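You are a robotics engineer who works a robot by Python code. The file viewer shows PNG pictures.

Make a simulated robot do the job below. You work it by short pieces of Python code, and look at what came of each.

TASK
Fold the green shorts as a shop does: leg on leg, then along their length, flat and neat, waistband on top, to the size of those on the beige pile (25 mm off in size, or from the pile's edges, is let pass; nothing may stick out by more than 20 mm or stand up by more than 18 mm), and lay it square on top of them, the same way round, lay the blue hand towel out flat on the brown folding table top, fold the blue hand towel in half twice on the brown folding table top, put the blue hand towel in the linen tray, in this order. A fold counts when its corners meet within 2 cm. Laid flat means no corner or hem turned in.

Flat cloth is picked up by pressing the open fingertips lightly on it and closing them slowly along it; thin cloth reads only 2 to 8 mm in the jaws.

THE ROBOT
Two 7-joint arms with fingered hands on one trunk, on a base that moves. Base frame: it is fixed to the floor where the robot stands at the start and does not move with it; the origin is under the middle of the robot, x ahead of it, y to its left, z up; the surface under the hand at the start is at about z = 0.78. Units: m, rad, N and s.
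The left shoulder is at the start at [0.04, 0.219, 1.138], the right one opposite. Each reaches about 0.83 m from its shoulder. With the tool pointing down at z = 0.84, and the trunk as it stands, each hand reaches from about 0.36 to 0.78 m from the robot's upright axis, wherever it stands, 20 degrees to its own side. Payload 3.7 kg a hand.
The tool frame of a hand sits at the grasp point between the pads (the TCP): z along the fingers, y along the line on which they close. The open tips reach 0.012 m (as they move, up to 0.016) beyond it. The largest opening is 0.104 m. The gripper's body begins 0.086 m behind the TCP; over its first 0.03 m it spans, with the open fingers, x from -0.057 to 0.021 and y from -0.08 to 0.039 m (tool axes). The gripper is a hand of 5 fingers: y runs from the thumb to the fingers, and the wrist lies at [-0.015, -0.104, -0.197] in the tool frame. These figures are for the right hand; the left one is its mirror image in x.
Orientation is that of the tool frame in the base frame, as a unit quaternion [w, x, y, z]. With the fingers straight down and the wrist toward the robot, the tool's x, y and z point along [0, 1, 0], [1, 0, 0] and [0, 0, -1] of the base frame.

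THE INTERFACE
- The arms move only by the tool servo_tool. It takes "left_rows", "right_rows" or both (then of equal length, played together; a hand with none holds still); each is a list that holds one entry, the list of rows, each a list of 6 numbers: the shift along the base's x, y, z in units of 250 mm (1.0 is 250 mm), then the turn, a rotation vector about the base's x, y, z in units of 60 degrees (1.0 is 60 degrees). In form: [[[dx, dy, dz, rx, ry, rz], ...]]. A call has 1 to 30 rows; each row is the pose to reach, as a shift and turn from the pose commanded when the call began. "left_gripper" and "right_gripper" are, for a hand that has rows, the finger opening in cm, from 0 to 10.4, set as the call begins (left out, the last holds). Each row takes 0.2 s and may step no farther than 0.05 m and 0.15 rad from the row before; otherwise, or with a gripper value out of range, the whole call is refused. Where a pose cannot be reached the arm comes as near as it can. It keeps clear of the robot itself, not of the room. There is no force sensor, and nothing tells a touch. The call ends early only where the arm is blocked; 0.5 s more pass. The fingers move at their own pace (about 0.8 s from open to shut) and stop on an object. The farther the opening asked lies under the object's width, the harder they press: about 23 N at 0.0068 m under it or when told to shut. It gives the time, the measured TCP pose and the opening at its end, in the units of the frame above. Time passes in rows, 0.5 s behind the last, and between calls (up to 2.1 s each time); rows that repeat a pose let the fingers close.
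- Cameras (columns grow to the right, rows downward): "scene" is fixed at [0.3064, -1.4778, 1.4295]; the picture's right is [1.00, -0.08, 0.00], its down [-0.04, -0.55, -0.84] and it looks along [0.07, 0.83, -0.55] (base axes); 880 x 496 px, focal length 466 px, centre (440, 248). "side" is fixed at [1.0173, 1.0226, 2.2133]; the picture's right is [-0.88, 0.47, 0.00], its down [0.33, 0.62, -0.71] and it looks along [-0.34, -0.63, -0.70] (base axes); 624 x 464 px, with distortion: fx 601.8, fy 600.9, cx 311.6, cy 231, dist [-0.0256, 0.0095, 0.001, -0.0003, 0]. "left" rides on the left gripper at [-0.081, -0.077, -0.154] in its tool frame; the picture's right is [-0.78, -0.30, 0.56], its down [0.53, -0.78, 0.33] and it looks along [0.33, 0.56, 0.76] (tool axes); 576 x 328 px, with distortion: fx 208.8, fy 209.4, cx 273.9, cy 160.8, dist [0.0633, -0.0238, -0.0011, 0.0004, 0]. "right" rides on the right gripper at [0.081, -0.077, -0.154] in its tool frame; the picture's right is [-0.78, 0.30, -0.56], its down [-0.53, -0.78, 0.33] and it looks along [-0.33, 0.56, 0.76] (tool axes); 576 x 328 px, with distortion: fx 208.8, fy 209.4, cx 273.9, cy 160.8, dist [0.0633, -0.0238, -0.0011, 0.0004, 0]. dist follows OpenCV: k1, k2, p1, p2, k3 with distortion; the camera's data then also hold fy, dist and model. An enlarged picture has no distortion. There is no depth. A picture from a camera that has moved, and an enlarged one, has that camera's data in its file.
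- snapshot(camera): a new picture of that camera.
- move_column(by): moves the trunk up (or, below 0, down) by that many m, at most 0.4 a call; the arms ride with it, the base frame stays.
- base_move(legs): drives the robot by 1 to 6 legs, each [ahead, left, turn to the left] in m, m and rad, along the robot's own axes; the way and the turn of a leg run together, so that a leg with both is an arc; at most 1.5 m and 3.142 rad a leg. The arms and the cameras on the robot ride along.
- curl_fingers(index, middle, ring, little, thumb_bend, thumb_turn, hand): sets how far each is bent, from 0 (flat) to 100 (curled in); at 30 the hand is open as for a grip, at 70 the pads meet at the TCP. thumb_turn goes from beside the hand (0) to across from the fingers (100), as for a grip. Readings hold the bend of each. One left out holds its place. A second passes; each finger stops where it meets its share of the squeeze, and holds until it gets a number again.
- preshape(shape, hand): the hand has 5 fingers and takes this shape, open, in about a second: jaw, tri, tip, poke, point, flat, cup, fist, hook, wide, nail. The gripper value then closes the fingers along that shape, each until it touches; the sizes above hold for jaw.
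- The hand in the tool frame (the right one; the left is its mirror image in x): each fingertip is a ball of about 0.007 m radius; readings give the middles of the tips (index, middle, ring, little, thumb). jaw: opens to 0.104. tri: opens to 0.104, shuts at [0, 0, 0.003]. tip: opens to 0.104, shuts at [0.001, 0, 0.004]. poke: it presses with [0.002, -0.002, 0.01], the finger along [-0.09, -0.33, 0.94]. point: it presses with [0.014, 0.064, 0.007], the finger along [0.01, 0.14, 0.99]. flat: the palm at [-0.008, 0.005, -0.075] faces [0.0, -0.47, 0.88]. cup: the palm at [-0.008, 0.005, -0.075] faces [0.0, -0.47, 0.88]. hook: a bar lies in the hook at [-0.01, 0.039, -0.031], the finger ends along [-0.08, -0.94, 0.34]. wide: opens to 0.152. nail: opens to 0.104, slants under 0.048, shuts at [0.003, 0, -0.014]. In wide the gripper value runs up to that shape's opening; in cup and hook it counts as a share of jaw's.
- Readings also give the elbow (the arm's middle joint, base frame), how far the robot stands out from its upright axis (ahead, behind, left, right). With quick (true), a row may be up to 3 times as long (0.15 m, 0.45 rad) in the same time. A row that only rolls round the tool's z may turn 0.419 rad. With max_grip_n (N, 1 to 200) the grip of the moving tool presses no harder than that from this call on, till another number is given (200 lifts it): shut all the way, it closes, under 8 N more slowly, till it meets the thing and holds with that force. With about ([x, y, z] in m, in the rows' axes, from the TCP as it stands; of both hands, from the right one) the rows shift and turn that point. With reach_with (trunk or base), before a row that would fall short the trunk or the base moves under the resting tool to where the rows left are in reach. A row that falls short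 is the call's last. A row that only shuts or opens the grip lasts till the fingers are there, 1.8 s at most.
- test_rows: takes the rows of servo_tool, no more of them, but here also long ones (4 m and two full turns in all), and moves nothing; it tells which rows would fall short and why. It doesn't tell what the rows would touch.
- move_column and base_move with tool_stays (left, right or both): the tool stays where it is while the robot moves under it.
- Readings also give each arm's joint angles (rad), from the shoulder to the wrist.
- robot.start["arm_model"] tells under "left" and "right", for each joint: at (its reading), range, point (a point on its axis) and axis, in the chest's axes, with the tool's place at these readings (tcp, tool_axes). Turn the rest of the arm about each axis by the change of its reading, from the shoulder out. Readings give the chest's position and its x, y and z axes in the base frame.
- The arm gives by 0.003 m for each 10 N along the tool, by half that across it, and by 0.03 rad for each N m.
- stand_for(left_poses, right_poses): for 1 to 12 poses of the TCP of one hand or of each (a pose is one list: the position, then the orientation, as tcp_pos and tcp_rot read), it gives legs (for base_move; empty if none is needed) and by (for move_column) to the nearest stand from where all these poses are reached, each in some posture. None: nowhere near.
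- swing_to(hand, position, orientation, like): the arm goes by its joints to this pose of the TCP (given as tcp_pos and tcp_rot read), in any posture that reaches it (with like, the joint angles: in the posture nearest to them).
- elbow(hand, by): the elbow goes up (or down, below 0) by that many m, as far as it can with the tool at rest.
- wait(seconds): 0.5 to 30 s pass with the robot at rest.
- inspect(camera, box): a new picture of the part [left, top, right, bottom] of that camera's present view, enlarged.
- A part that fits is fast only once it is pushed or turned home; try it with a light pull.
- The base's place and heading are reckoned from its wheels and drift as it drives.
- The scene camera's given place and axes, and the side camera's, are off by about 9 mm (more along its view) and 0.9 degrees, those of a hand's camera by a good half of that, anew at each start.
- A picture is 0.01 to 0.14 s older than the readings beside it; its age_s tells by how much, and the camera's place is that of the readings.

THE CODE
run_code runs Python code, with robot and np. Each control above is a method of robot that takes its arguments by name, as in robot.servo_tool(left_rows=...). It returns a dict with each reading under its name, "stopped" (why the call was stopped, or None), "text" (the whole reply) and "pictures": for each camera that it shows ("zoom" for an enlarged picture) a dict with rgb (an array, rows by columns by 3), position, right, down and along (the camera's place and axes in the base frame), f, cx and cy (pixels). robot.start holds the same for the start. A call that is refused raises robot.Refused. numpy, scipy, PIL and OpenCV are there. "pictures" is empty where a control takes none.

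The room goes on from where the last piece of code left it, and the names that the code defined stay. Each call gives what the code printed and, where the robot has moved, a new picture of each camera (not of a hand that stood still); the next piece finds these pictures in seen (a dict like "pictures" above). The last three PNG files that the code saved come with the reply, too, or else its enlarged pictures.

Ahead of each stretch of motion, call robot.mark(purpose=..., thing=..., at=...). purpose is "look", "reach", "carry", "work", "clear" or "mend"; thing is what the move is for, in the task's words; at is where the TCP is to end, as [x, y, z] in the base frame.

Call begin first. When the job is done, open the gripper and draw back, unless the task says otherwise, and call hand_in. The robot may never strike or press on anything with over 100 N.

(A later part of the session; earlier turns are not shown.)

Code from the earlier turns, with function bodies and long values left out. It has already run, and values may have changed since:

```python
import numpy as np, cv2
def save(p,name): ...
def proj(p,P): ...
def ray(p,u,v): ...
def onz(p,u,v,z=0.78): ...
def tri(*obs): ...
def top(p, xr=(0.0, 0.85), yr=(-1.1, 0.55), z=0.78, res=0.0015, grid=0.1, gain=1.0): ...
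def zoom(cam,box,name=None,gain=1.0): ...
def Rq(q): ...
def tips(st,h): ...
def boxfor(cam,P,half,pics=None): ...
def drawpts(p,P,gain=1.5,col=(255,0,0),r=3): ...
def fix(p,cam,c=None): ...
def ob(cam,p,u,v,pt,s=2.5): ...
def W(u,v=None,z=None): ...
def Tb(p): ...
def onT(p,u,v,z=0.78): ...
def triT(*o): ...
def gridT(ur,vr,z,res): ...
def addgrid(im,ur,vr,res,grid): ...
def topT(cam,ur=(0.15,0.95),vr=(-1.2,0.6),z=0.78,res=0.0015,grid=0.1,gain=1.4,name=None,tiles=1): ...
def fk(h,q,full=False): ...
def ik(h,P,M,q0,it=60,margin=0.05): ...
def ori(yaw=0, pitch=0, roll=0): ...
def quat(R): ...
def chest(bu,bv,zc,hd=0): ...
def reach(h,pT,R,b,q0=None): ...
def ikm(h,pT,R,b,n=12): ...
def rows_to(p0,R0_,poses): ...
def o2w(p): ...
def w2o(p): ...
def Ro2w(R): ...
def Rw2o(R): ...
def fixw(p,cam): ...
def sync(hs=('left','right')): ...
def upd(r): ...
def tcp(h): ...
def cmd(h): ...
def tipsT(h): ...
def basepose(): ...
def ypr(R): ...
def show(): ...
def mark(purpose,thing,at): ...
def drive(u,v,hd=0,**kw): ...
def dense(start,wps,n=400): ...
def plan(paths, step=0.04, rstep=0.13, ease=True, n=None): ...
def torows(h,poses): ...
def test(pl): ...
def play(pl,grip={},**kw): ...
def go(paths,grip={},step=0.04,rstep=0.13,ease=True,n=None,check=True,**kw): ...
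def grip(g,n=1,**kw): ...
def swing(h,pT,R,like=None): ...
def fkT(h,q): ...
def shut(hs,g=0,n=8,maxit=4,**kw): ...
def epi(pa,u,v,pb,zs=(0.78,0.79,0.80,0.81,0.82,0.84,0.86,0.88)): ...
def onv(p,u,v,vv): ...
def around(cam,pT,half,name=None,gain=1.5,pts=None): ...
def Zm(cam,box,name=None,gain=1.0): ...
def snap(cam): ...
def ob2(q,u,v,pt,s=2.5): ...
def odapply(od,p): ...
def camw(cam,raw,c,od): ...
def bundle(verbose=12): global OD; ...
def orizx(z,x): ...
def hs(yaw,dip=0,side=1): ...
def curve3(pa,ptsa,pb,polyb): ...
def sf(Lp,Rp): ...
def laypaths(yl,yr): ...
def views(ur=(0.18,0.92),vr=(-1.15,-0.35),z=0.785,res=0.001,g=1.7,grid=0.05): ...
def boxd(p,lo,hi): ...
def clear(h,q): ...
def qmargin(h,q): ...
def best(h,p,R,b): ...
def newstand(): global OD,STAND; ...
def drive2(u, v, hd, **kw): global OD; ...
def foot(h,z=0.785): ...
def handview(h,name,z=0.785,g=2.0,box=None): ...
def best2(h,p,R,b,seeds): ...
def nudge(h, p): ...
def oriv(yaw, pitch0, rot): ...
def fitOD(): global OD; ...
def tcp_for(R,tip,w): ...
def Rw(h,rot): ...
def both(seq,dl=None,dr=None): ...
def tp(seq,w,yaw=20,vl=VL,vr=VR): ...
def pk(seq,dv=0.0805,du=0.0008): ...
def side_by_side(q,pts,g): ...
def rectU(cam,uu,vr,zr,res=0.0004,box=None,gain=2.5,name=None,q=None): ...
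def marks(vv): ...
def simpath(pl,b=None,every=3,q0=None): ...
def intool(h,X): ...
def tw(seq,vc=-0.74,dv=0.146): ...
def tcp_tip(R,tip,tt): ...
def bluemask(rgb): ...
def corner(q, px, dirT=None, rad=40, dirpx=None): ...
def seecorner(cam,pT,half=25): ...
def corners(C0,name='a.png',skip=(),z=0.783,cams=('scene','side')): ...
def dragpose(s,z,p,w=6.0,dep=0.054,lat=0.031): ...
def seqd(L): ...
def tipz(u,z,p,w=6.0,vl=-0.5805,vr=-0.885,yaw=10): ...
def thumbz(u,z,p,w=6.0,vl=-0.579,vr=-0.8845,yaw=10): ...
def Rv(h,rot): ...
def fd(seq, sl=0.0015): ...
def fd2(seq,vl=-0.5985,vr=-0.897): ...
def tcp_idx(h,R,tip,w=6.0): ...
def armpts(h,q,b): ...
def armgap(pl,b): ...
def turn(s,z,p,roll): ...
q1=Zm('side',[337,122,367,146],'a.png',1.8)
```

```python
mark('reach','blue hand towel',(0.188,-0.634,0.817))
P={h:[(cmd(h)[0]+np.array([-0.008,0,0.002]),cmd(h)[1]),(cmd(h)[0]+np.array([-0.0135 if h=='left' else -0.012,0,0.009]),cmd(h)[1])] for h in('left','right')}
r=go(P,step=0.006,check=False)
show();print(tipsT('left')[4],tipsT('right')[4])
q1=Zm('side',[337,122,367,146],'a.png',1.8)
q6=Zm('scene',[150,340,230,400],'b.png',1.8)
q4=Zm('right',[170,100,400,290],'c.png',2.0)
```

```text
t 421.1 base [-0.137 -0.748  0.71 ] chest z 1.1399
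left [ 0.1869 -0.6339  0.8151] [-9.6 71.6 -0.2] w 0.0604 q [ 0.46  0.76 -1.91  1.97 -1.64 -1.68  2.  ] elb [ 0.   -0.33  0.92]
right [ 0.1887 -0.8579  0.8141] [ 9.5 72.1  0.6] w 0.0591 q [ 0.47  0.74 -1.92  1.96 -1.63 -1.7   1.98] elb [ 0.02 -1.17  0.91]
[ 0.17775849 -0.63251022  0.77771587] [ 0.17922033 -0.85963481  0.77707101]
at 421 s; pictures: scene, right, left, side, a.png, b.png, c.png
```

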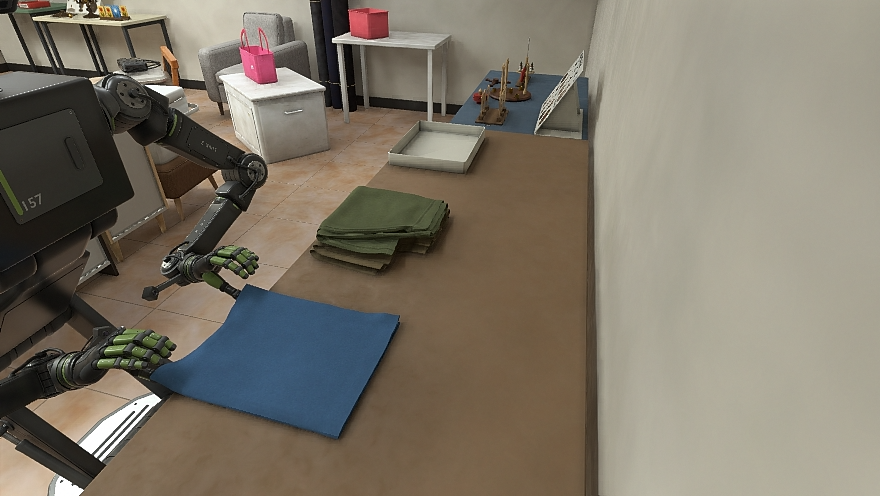

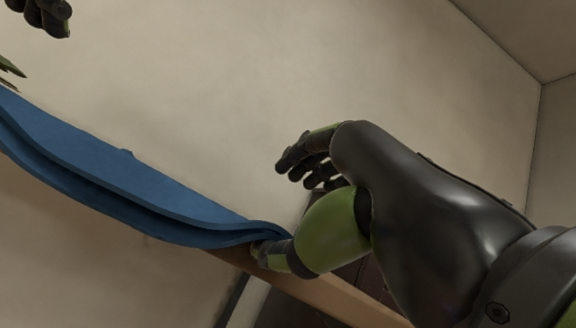

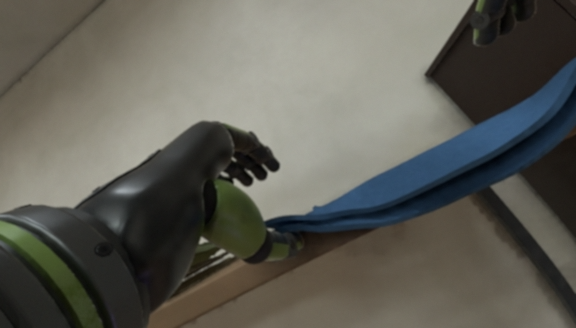

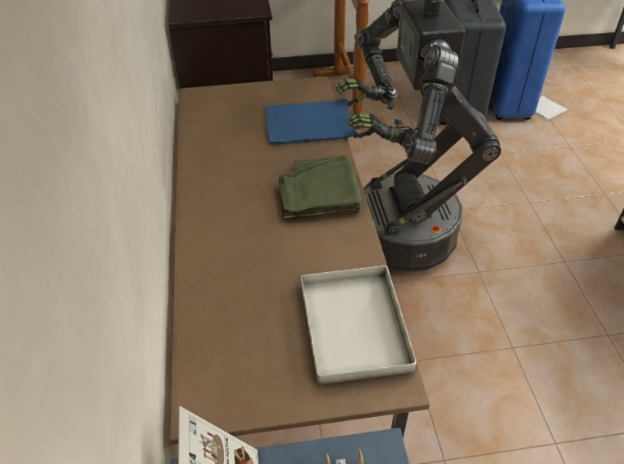

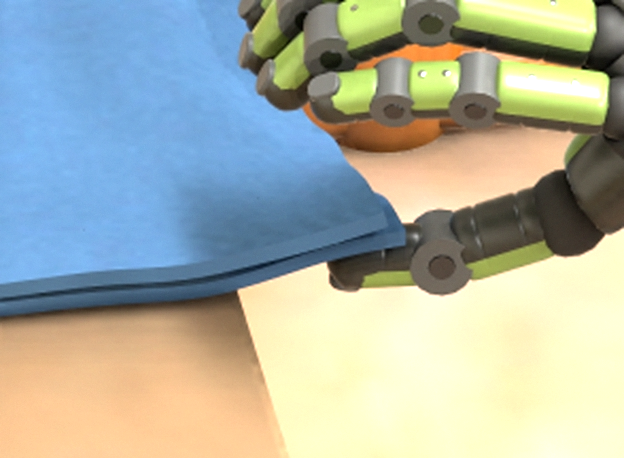

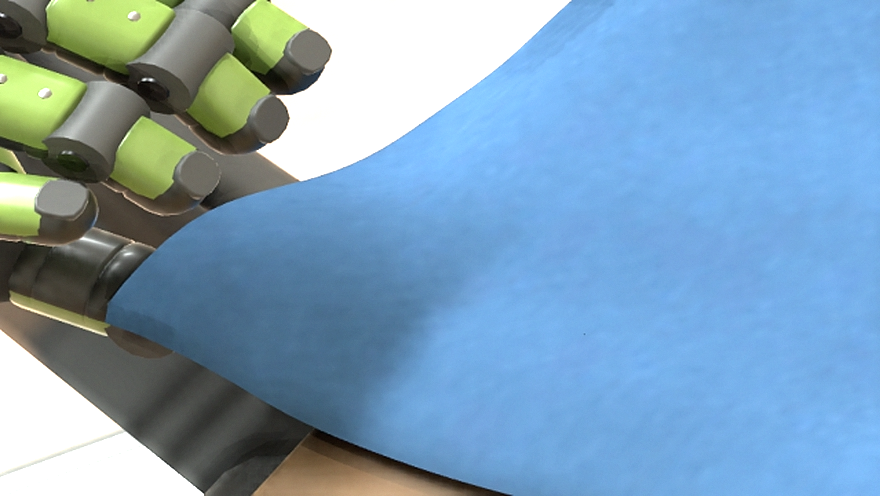

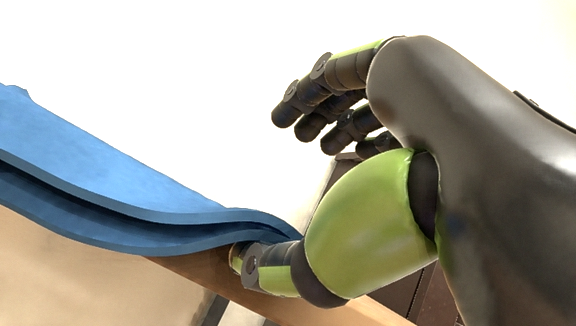

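```python
mark('reach','blue hand towel',(0.198,-0.634,0.798))
pl={}
for h in('left','right'):
    p,R=cmd(h);t=np.array([0.1985 if h=='left' else 0.1975,p[1],0.798])
    fz=[0.1,0.35,0.6,0.85,1,1,1,1,1,1];fu=[0.2,0.5,0.8,1,1,1,1,1,1,1]
    pl[h]=[(np.array([p[0]+(t[0]-p[0])*a,p[1],p[2]+(t[2]-p[2])*b]),R) for a,b in zip(fu,fz)]
r=play(pl,{'left':0,'right':0})
show();print(tipsT('left').round(4));print(tipsT('right').round(4))
q1=Zm('side',[330,95,375,146],'a.png',1.8)
q6=Zm('scene',[140,270,300,410],'b.png',1.8)
qa=Zm('left',[200,120,380,280]);qb=Zm('right',[190,130,370,290])
save(np.hstack([np.clip(q['rgb']*2.0,0,255).astype(np.uint8) for q in(qa,qb)]),'c.png')
```

```text
t 423.7 base [-0.137 -0.748  0.71 ] chest z 1.1378
left [ 0.1985 -0.6345  0.7982] [-9.8 71.6 -0. ] w 0.0 q [ 0.48  0.72 -1.92  1.89 -1.61 -1.68  2.05] elb [ 0.01 -0.34  0.91]
right [ 0.1965 -0.8585  0.7982] [ 9.5 72.1  0.6] w 0.0001 q [ 0.46  0.71 -1.91  1.89 -1.62 -1.7   2.03] elb [ 0.02 -1.16  0.91]
[[ 0.2032 -0.6416  0.8008]
 [ 0.2069 -0.6246  0.8003]
 [ 0.2025 -0.6078  0.7983]
 [ 0.1958 -0.5901  0.8036]
 [ 0.1987 -0.6341  0.785 ]]
[[ 0.2022 -0.8502  0.8046]
 [ 0.2054 -0.8689  0.8004]
 [ 0.2016 -0.8856  0.798 ]
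 [ 0.1947 -0.903   0.8063]
 [ 0.1969 -0.8581  0.7852]]
at 425 s; pictures: scene, right, left, side, a.png, b.png, c.png
```

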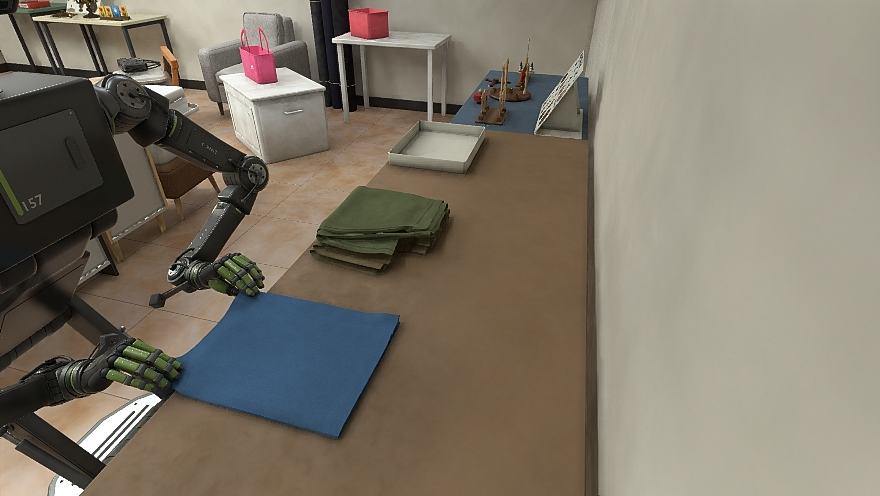

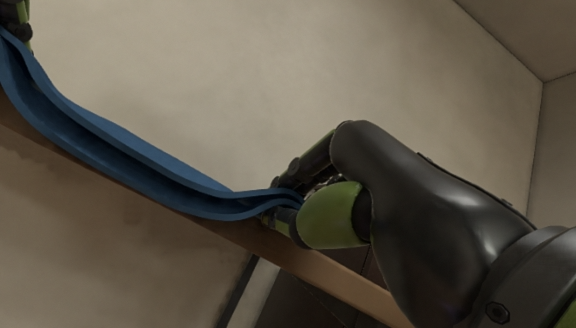

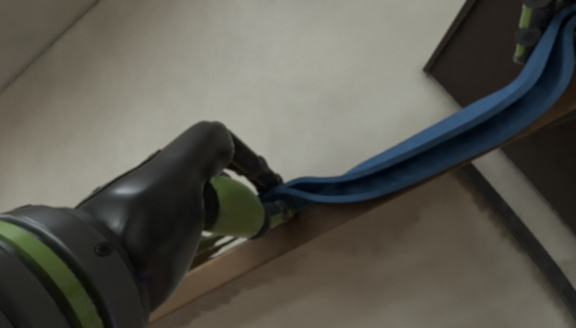

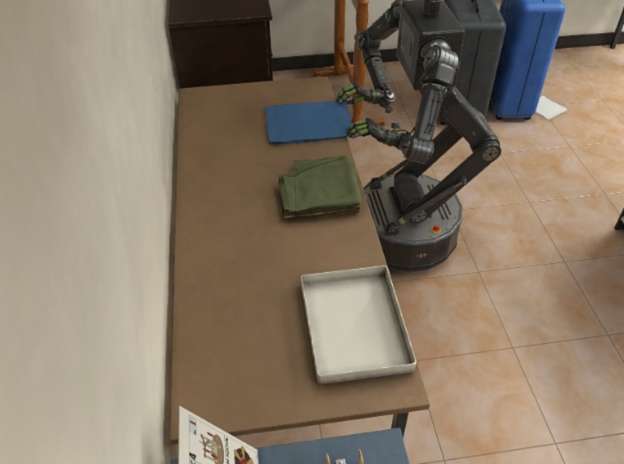

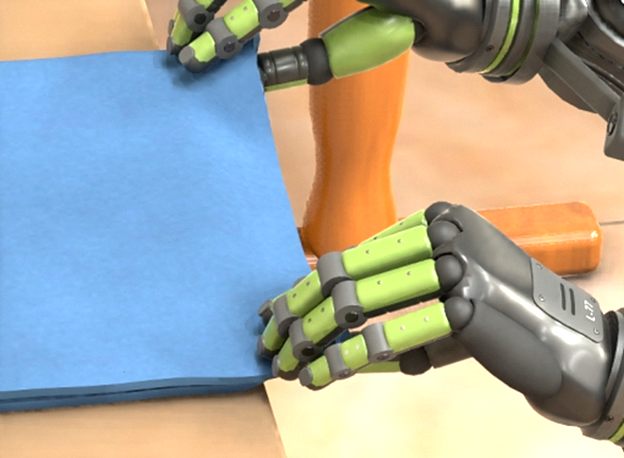

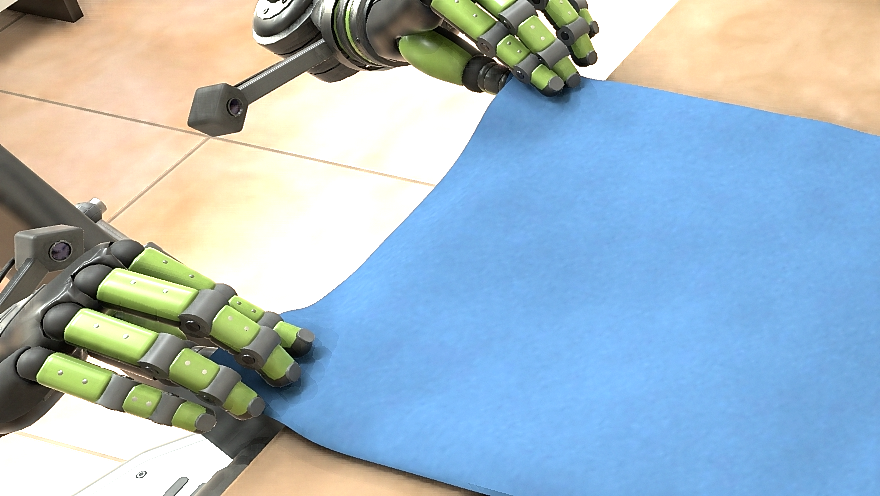

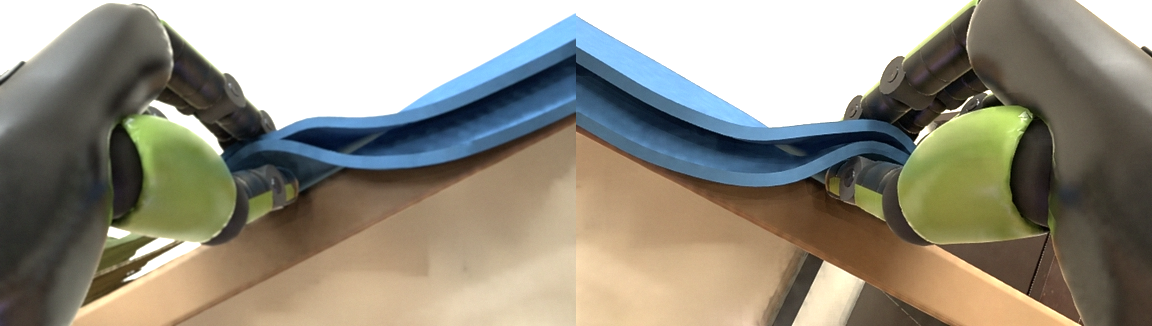

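```python
C=corners({'FL':(0.526,-0.607,0.787),'FR':(0.521,-0.893,0.787)},name='c.png',z=0.787)
topT('scene',ur=(0.13,0.58),vr=(-0.95,-0.55),z=0.788,res=0.0006,grid=0.05,name='a.png',gain=1.7,tiles=2)
topT('side',ur=(0.13,0.58),vr=(-0.95,-0.55),z=0.788,res=0.0006,grid=0.05,name='b.png',gain=1.7,tiles=2)
print(onT(q6,512,76,0.797),onT(q6,282,312,0.797),onT(q6,215,350,0.793))
```

```text
FL [[0.5178, -0.6051, 0.787], [0.5249, -0.6125, 0.787]] (array([ 0.5223, -0.6091,  0.7905]), [0.0029, 0.0029])
FR [[0.5201, -0.8958, 0.787], [0.5194, -0.8904, 0.787]] (array([ 0.5192, -0.8943,  0.7845]), [0.0001, 0.0001])
[ 0.1695253  -0.63513498  0.797     ] [ 0.17295437 -0.83136251  0.797     ] [ 0.15536216 -0.85853095  0.793     ]
at 425 s; pictures: c.png, a.png, b.png
```

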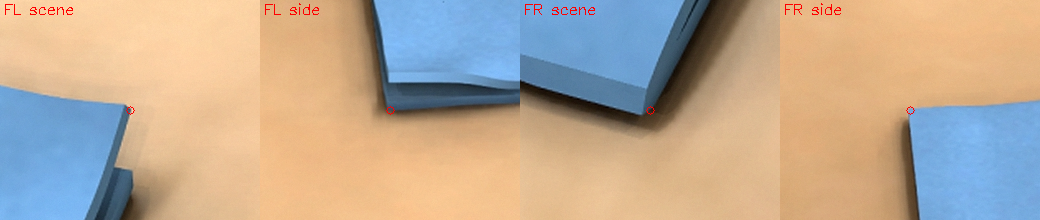

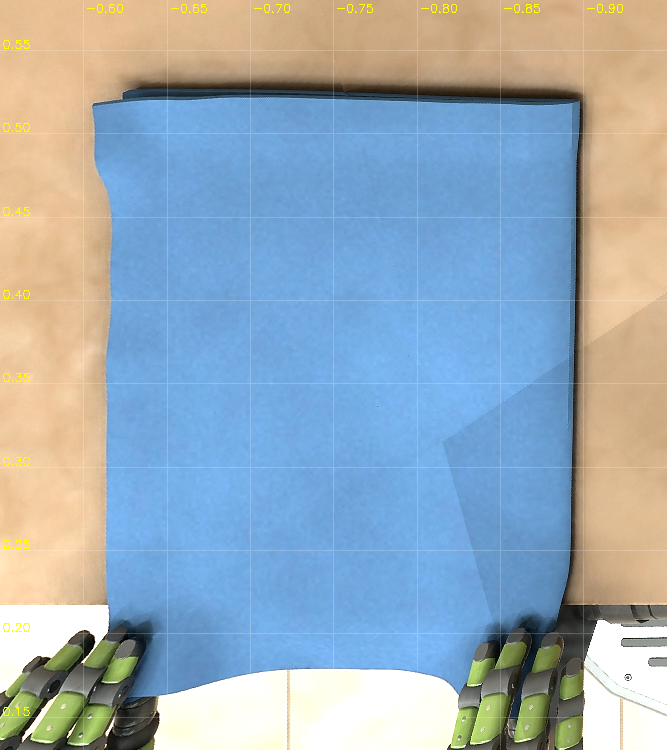

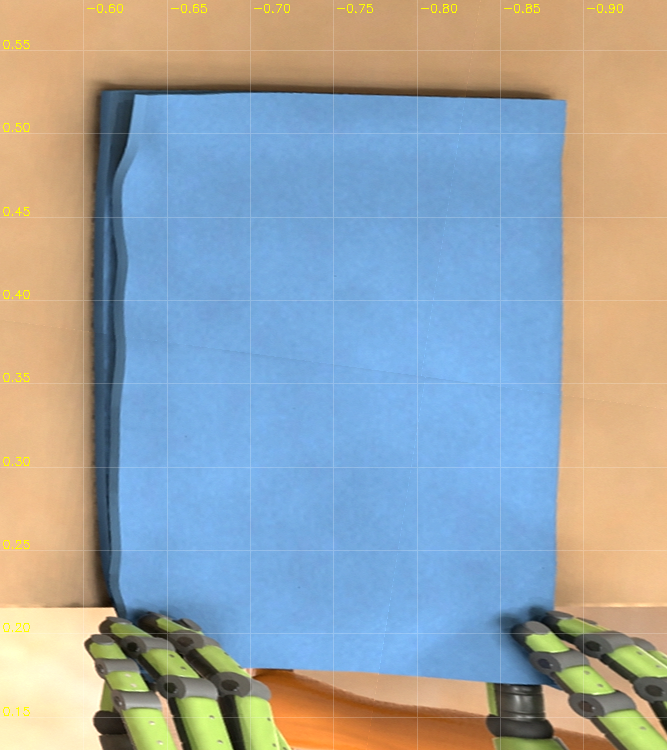

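```python
RL0,RR0=cmd('left')[1],cmd('right')[1];vl0,vr0=cmd('left')[0][1],cmd('right')[0][1];print(vl0,vr0)
arc=[(0.203,0.818,68,0,0.001),(0.222,0.848,60,0,0.001),(0.255,0.877,48,-0.0005,0.002),(0.30,0.902,34,-0.001,0.002),(0.35,0.909,20,-0.0015,0.003),(0.398,0.893,8,-0.002,0.004),(0.435,0.866,-2,-0.0025,0.004),(0.462,0.840,-8,-0.0025,0.005)]
pl=plan(fd(arc,0.001),step=0.025,rstep=0.11)
print(len(pl['left']));simpath(pl,(*basepose()[:2],1.138,basepose()[2]),every=4);print(armgap(pl,(*basepose()[:2],1.138,basepose()[2])))
```

```text
-0.6344899811110905 -0.8575100188889102
16
left 0 [ 0.5   0.74 -1.91  1.96 -1.57 -1.65  2.01] 0.0 elb [ 0.01 -0.33  0.92]
left 4 [ 0.74  0.88 -1.72  2.39 -0.88 -1.43  1.74] 0.0002 elb [ 0.04 -0.29  0.97]
left 8 [ 1.12  0.85 -1.46  2.29  0.16 -1.27  1.52] 0.0001 elb [ 0.1  -0.3   1.04]
left 12 [ 1.29  0.66 -1.43  1.72  0.82 -1.1   1.16] 0.0002 elb [ 0.15 -0.34  1.07]
left 15 [ 1.3   0.5  -1.44  1.34  1.06 -1.05  0.91] 0.0001 elb [ 0.17 -0.39  1.06]
left maxerr 0.0003 min elbow z 0.918 min clear 0.02 end [ 1.3   0.5  -1.44  1.34  1.06 -1.05  0.91]
right 0 [ 0.48  0.75 -1.9   1.96 -1.58 -1.67  2.01] 0.0 elb [ 0.01 -1.17  0.92]
right 4 [ 0.72  0.9  -1.72  2.4  -0.9  -1.44  1.75] 0.0002 elb [ 0.04 -1.2   0.98]
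right 8 [ 1.1   0.9  -1.45  2.32  0.15 -1.27  1.54] 0.0001 elb [ 0.1  -1.2   1.05]
right 12 [ 1.28  0.72 -1.43  1.77  0.82 -1.1   1.18] 0.0002 elb [ 0.15 -1.16  1.07]
right 15 [ 1.29  0.57 -1.44  1.4   1.06 -1.05  0.93] 0.0001 elb [ 0.17 -1.12  1.07]
right maxerr 0.0003 min elbow z 0.92 min clear 0.017 end [ 1.29  0.57 -1.44  1.4   1.06 -1.05  0.93]
0.071
at 425 s; pictures: none, as the robot has not moved
```

```python
mark('work','blue hand towel',(0.493,-0.638,0.818))
r=play(pl)
show();print(tipsT('left').round(4));print(tipsT('right').round(4))
q1=Zm('side',[255,85,355,160],'a.png',1.8)
q6=Zm('scene',[215,260,425,450],'b.png',1.8)
qa=Zm('left',[190,110,400,300]);qb=Zm('right',[170,120,380,310])
save(np.hstack([np.clip(q['rgb']*2.0,0,255).astype(np.uint8) for q in(qa,qb)]),'c.png')
```

```text
t 429.1 base [-0.137 -0.748  0.71 ] chest z 1.139
left [ 0.4655 -0.6368  0.838 ] [-3.1 -7.5 -9.7] w 0.0 q [ 1.31  0.53 -1.46  1.38  1.06 -1.04  0.93] elb [ 0.18 -0.38  1.07]
right [ 0.459  -0.8592  0.8406] [ 2.9 -7.6 10.1] w 0.0001 q [ 1.28  0.57 -1.42  1.43  1.03 -1.07  0.96] elb [ 0.18 -1.12  1.06]
[[ 0.4683 -0.644   0.8341]
 [ 0.4677 -0.6304  0.8312]
 [ 0.4667 -0.6096  0.8338]
 [ 0.4703 -0.5924  0.8417]
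 [ 0.4542 -0.6393  0.8357]]
[[ 0.4613 -0.8535  0.8371]
 [ 0.4634 -0.8681  0.8322]
 [ 0.4597 -0.8864  0.8355]
 [ 0.4637 -0.9026  0.8445]
 [ 0.4465 -0.8597  0.8383]]
at 431 s; pictures: scene, right, left, side, a.png, b.png, c.png
```

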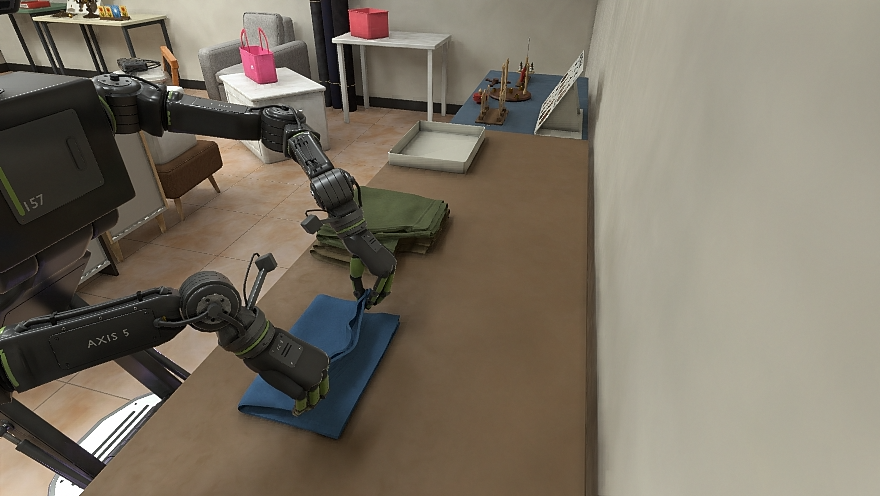

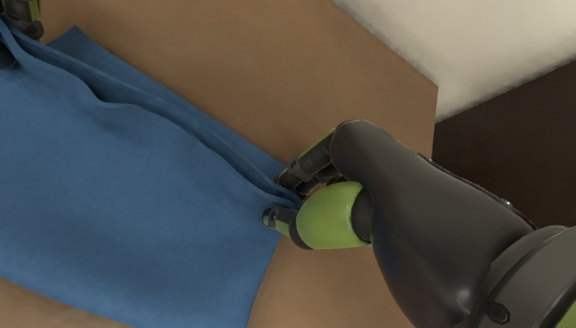

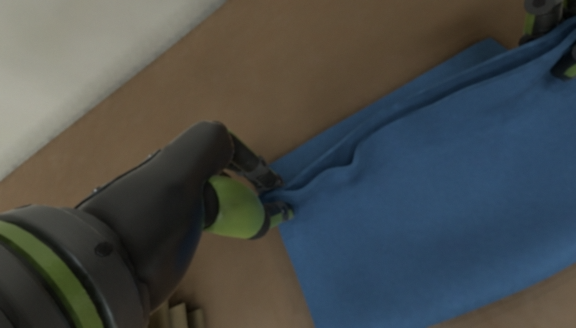

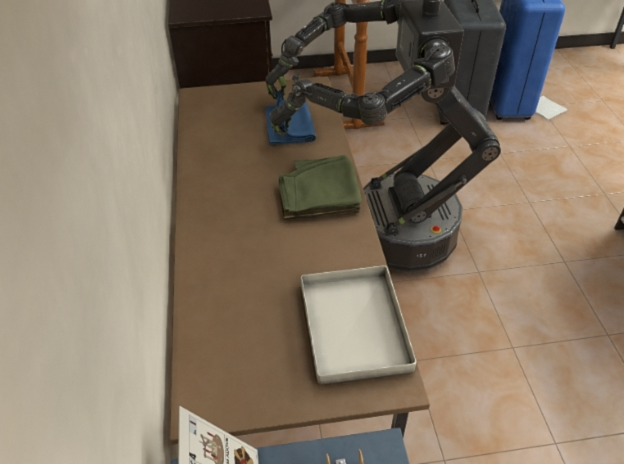

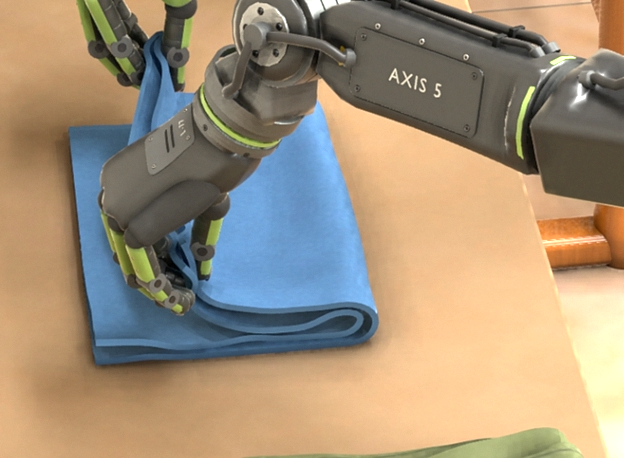

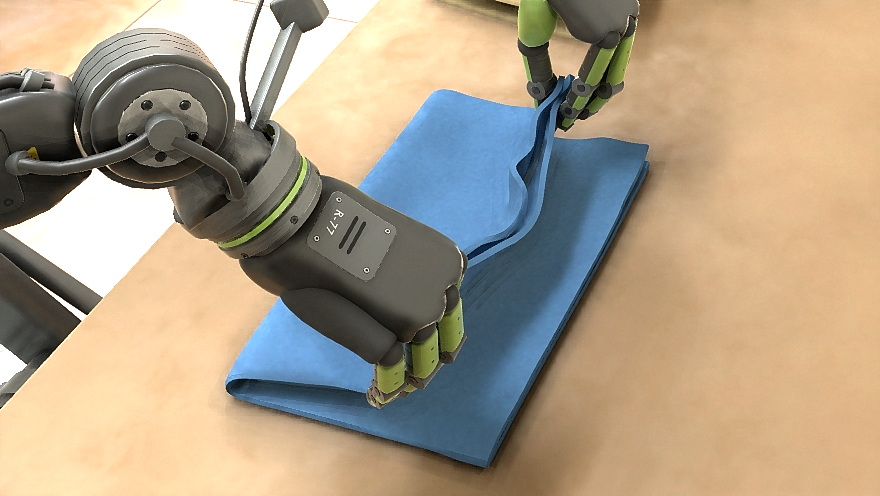

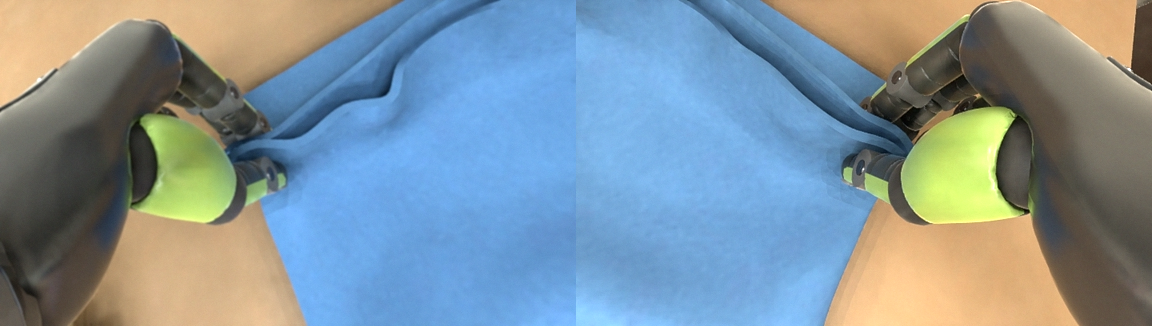

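```python
q1=Zm('side',[264,116,322,150],'a.png',1.8)
q6=Zm('scene',[230,380,350,445],'b.png',1.8)
q7=Zm('scene',[310,270,410,340],'c.png',1.8)
```

```text
at 431 s; pictures: a.png, b.png, c.png
```

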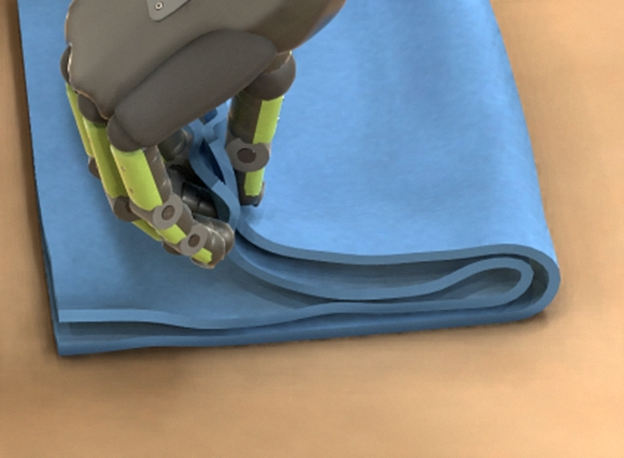

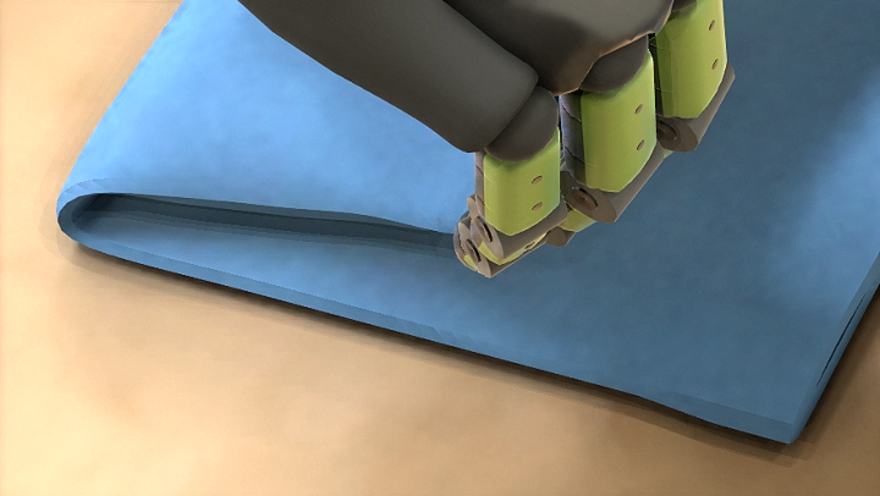

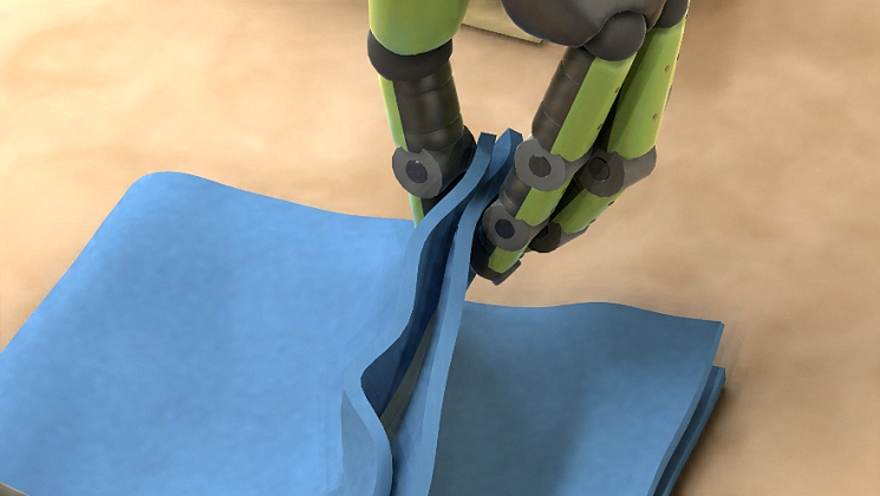

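```python
def L(pts): return np.concatenate([[0],np.cumsum(np.linalg.norm(np.diff(pts,axis=0),axis=1))])
def onv4(p,u,v,vv):
    o,d=ray(p,u,v);o=Tb(o);d=Tb(d);return (o+d*(vv-o[1])/d[1])
outer=[(58,349),(200,341),(400,327),(510,316),(540,305),(554,278),(545,258),(520,249),(470,253),(400,259),(320,257),(275,250),(245,230),(232,205)]
inner=[(58,316),(150,317),(210,323),(280,318),(330,310),(420,305),(490,300),(520,288),(527,270),(505,260),(470,266),(430,286),(390,294),(330,294),(280,282),(245,263),(230,240),(228,205)]
for nm,pts in(('outer',outer),('inner',inner)):
    P=np.array([onv4(q1,x,y,-0.614) for x,y in pts]);print(nm,P[:,[0,2]].round(3).tolist(),L(P).round(3))
print('right crease',onT(q6,58,215,0.795),'corner',onT(q6,792,442,0.781))
print('lip tops',onv(q7,487,134,-0.636),onv(q7,512,130,-0.636))
```

```text
outer [[0.526, 0.789], [0.474, 0.786], [0.4, 0.784], [0.359, 0.785], [0.348, 0.788], [0.342, 0.8], [0.346, 0.809], [0.355, 0.814], [0.373, 0.815], [0.399, 0.815], [0.428, 0.819], [0.445, 0.824], [0.455, 0.834], [0.46, 0.845]] [0.    0.052 0.126 0.167 0.179 0.192 0.202 0.212 0.231 0.257 0.286 0.303
 0.318 0.33 ]
inner [[0.525, 0.804], [0.492, 0.799], [0.47, 0.794], [0.444, 0.793], [0.425, 0.795], [0.392, 0.793], [0.366, 0.793], [0.355, 0.797], [0.352, 0.805], [0.36, 0.81], [0.373, 0.809], [0.388, 0.802], [0.403, 0.8], [0.425, 0.802], [0.443, 0.81], [0.456, 0.819], [0.461, 0.83], [0.461, 0.846]] [0.    0.034 0.056 0.082 0.101 0.134 0.16  0.172 0.18  0.19  0.203 0.22
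 0.235 0.257 0.277 0.292 0.304 0.32 ]
right crease [ 0.34376783 -0.89297462  0.795     ] corner [ 0.51710039 -0.89274857  0.781     ]
lip tops [ 0.465 -0.636  0.868] [ 0.472 -0.636  0.871]
at 431 s; pictures: none, as the robot has not moved
```

```python
pl=plan(fd([(0.476,0.829,-10,-0.0025,0.003),(0.4875,0.819,-12,-0.0025,0.001)],0.0008),step=0.01,rstep=0.05)
r=play(pl)
show();print(tipsT('left').round(4));print(tipsT('right').round(4))
q1=Zm('side',[262,114,320,148],'a.png',1.8)
q6=Zm('scene',[215,260,425,450],'b.png',1.8)
q7=Zm('side',[255,75,325,125],'c.png',1.8)
```

```text
t 433.1 base [-0.137 -0.748  0.71 ] chest z 1.139
left [ 0.4879 -0.6386  0.8191] [ -3.3 -11.6  -9.9] w 0.0 q [ 1.3   0.43 -1.44  1.13  1.17 -1.03  0.76] elb [ 0.19 -0.42  1.06]
right [ 0.4871 -0.8617  0.8193] [  3.1 -11.6   9.9] w 0.0001 q [ 1.28  0.46 -1.41  1.17  1.14 -1.05  0.78] elb [ 0.19 -1.09  1.06]
[[ 0.4903 -0.6457  0.815 ]
 [ 0.4896 -0.6321  0.8122]
 [ 0.4888 -0.6113  0.8148]
 [ 0.493  -0.5942  0.8224]
 [ 0.4764 -0.641   0.8176]]
[[ 0.4891 -0.8559  0.8156]
 [ 0.4909 -0.8706  0.8107]
 [ 0.4875 -0.8888  0.8144]
 [ 0.4921 -0.905   0.8232]
 [ 0.4744 -0.8622  0.8179]]
at 433 s; pictures: scene, right, left, side, a.png, b.png, c.png
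```

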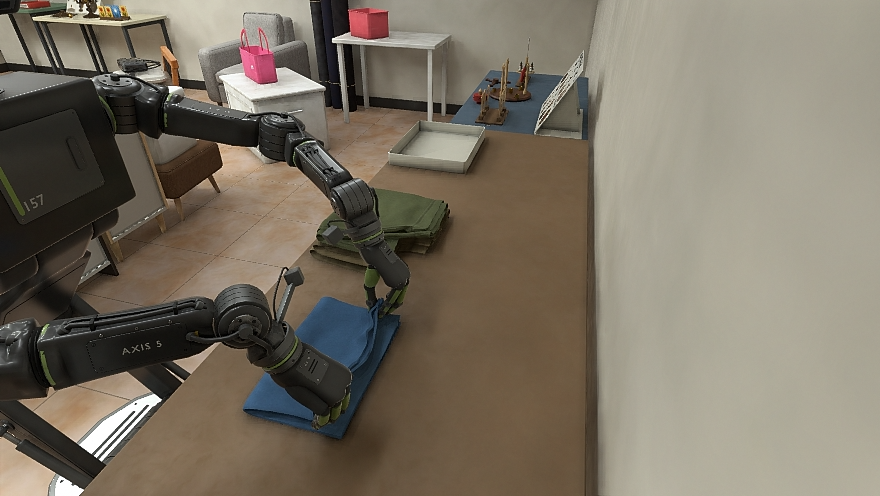

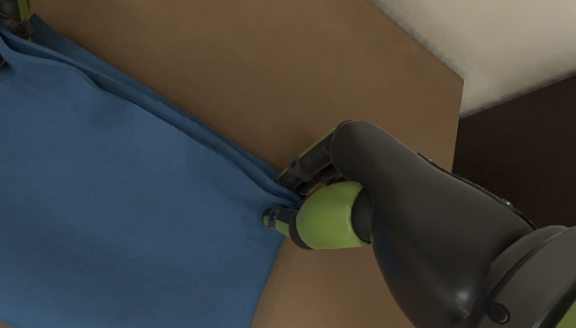

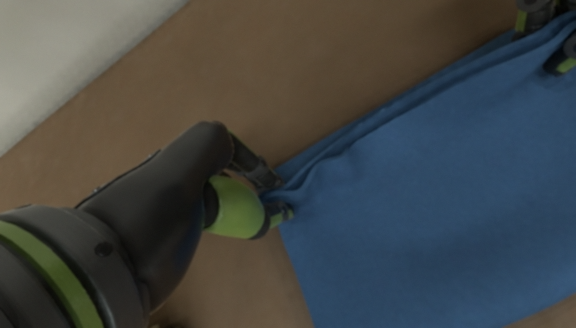

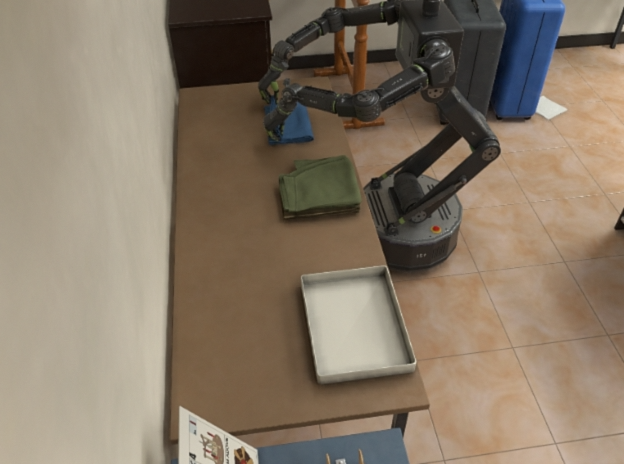

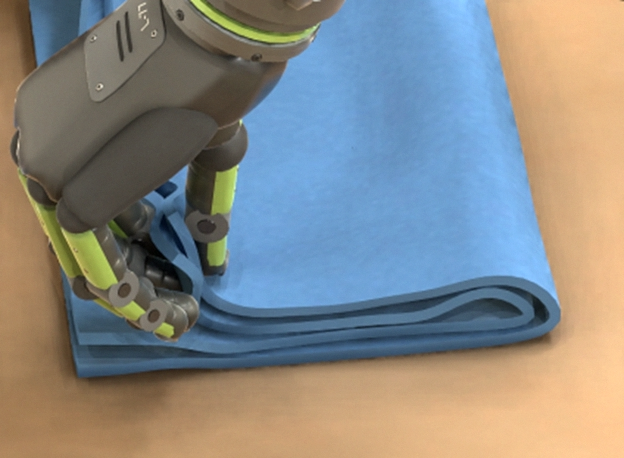

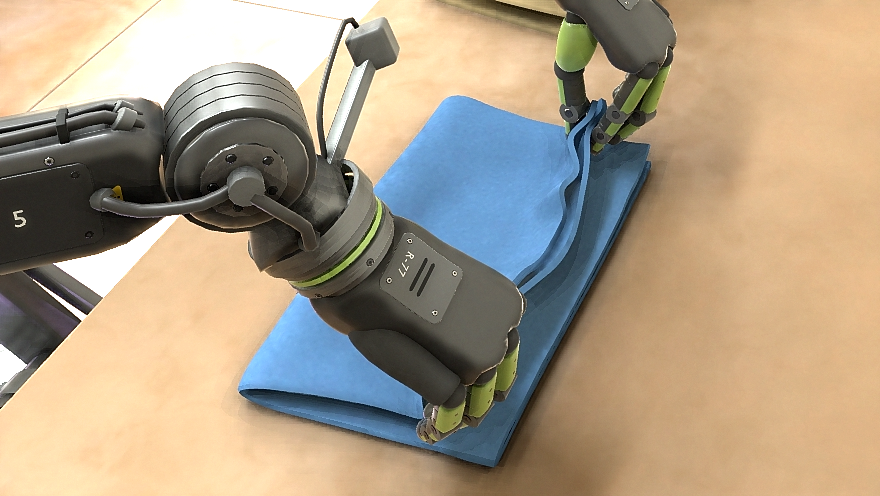

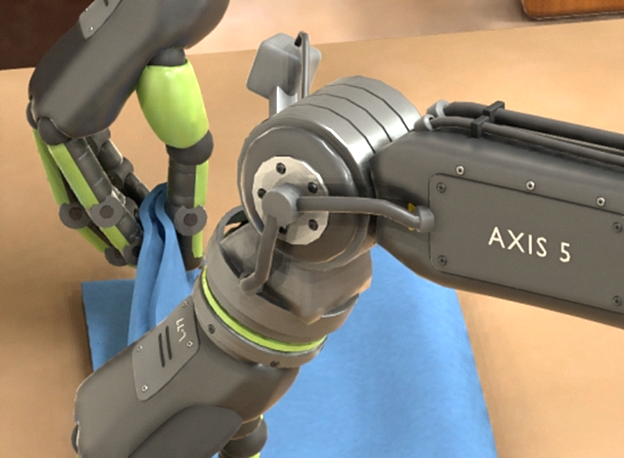

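```python
outer=[(78,370),(200,362),(400,348),(510,338),(542,330),(554,313),(545,294),(520,283),(480,281),(430,294),(340,308),(270,313),(230,308),(205,292),(195,265),(178,225),(165,195)]
inner=[(80,338),(150,340),(210,346),(280,345),(340,336),(420,329),(490,325),(520,320),(529,308),(510,295),(480,293),(440,308),(390,318),(330,323),(270,328),(225,324),(198,310),(190,275),(160,240),(152,205)]
for nm,pts in(('outer',outer),('inner',inner)):
    P=np.array([onv4(q1,x,y,-0.615) for x,y in pts]);print(nm,P[:,[0,2]].round(3).tolist(),L(P).round(3))
print('right crease',onT(q6,238,390,0.792),'corner',onT(q6,497,466,0.781), onT(q7,82,281,0.79))
q8=Zm('scene',[235,390,355,445],'a.png',1.8)
q9=Zm('scene',[310,280,410,350],'b.png',1.8)
```

```text
outer [[0.527, 0.788], [0.482, 0.787], [0.408, 0.785], [0.367, 0.784], [0.355, 0.787], [0.35, 0.794], [0.354, 0.803], [0.363, 0.809], [0.378, 0.811], [0.396, 0.808], [0.429, 0.805], [0.455, 0.806], [0.47, 0.81], [0.479, 0.818], [0.482, 0.83], [0.487, 0.848], [0.491, 0.862]] [0.    0.045 0.119 0.16  0.172 0.181 0.19  0.201 0.216 0.235 0.269 0.294
 0.309 0.321 0.334 0.353 0.367]
inner [[0.525, 0.803], [0.5, 0.799], [0.478, 0.794], [0.452, 0.791], [0.43, 0.793], [0.4, 0.792], [0.374, 0.791], [0.363, 0.792], [0.36, 0.797], [0.367, 0.804], [0.378, 0.806], [0.393, 0.801], [0.411, 0.799], [0.433, 0.799], [0.456, 0.799], [0.472, 0.803], [0.482, 0.81], [0.484, 0.826], [0.494, 0.842], [0.496, 0.858]] [0.    0.026 0.048 0.074 0.096 0.126 0.152 0.163 0.169 0.179 0.19  0.206
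 0.225 0.247 0.269 0.286 0.298 0.314 0.333 0.349]
right crease [ 0.3505817  -0.89144011  0.792     ] corner [ 0.52243793 -0.89044445  0.781     ] [ 0.5240228  -0.88670183  0.79      ]
at 433 s; pictures: a.png, b.png
```

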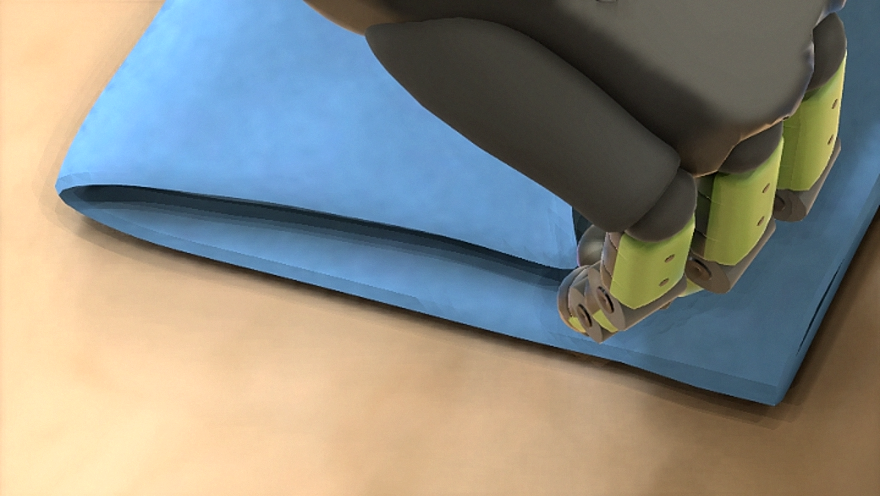

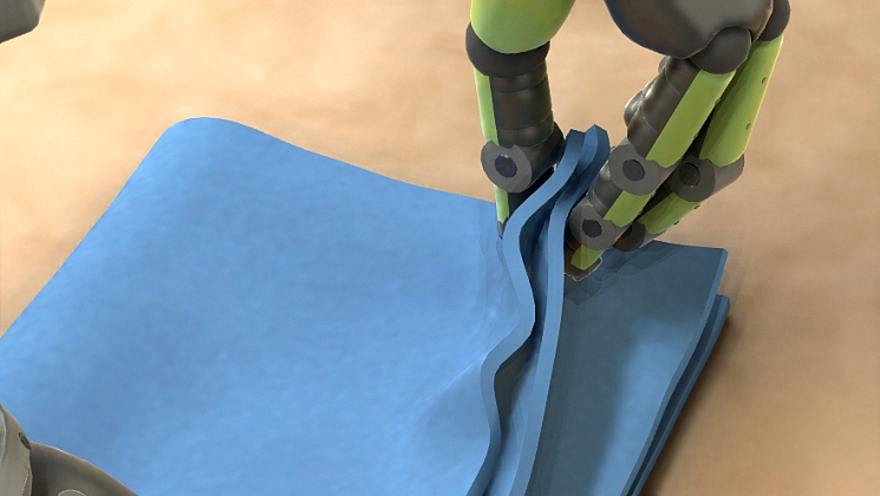

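```python
mark('clear','blue hand towel',(0.49,-0.638,0.90))
rel=[(0.004,0.005,-11),(0.011,0.008,-9),(0.017,0.009,-7),(0.02,0.012,-6),(0.02,0.028,-5),(0.014,0.055,-4),(0.004,0.08,-3)]
pl={h:[(cmd(h)[0]+np.array([du,0,dz]),Rv(h,p-72)) for du,dz,p in rel] for h in('left','right')}
r=play(pl,{'left':6,'right':6})
show()
q1=Zm('side',[260,114,320,149],'a.png',1.8)
q6=Zm('scene',[235,280,415,450],'b.png',1.8)
topT('side',ur=(0.3,0.58),vr=(-0.95,-0.55),z=0.795,res=0.0005,grid=0.05,name='c.png',gain=1.7,tiles=2)
```

```text
t 435.4 base [-0.137 -0.748  0.71 ] chest z 1.1365
left [ 0.4943 -0.6394  0.9   ] [-3.3 -2.7 -9.4] w 0.0596 q [ 1.41  0.52 -1.43  1.36  1.08 -1.07  0.9 ] elb [ 0.18 -0.39  1.09]
right [ 0.4921 -0.8588  0.8998] [ 3.1 -2.9  9.8] w 0.0594 q [ 1.39  0.55 -1.4   1.39  1.06 -1.09  0.92] elb [ 0.18 -1.12  1.09]
at 435 s; pictures: scene, right, left, side, a.png, b.png, c.png
```

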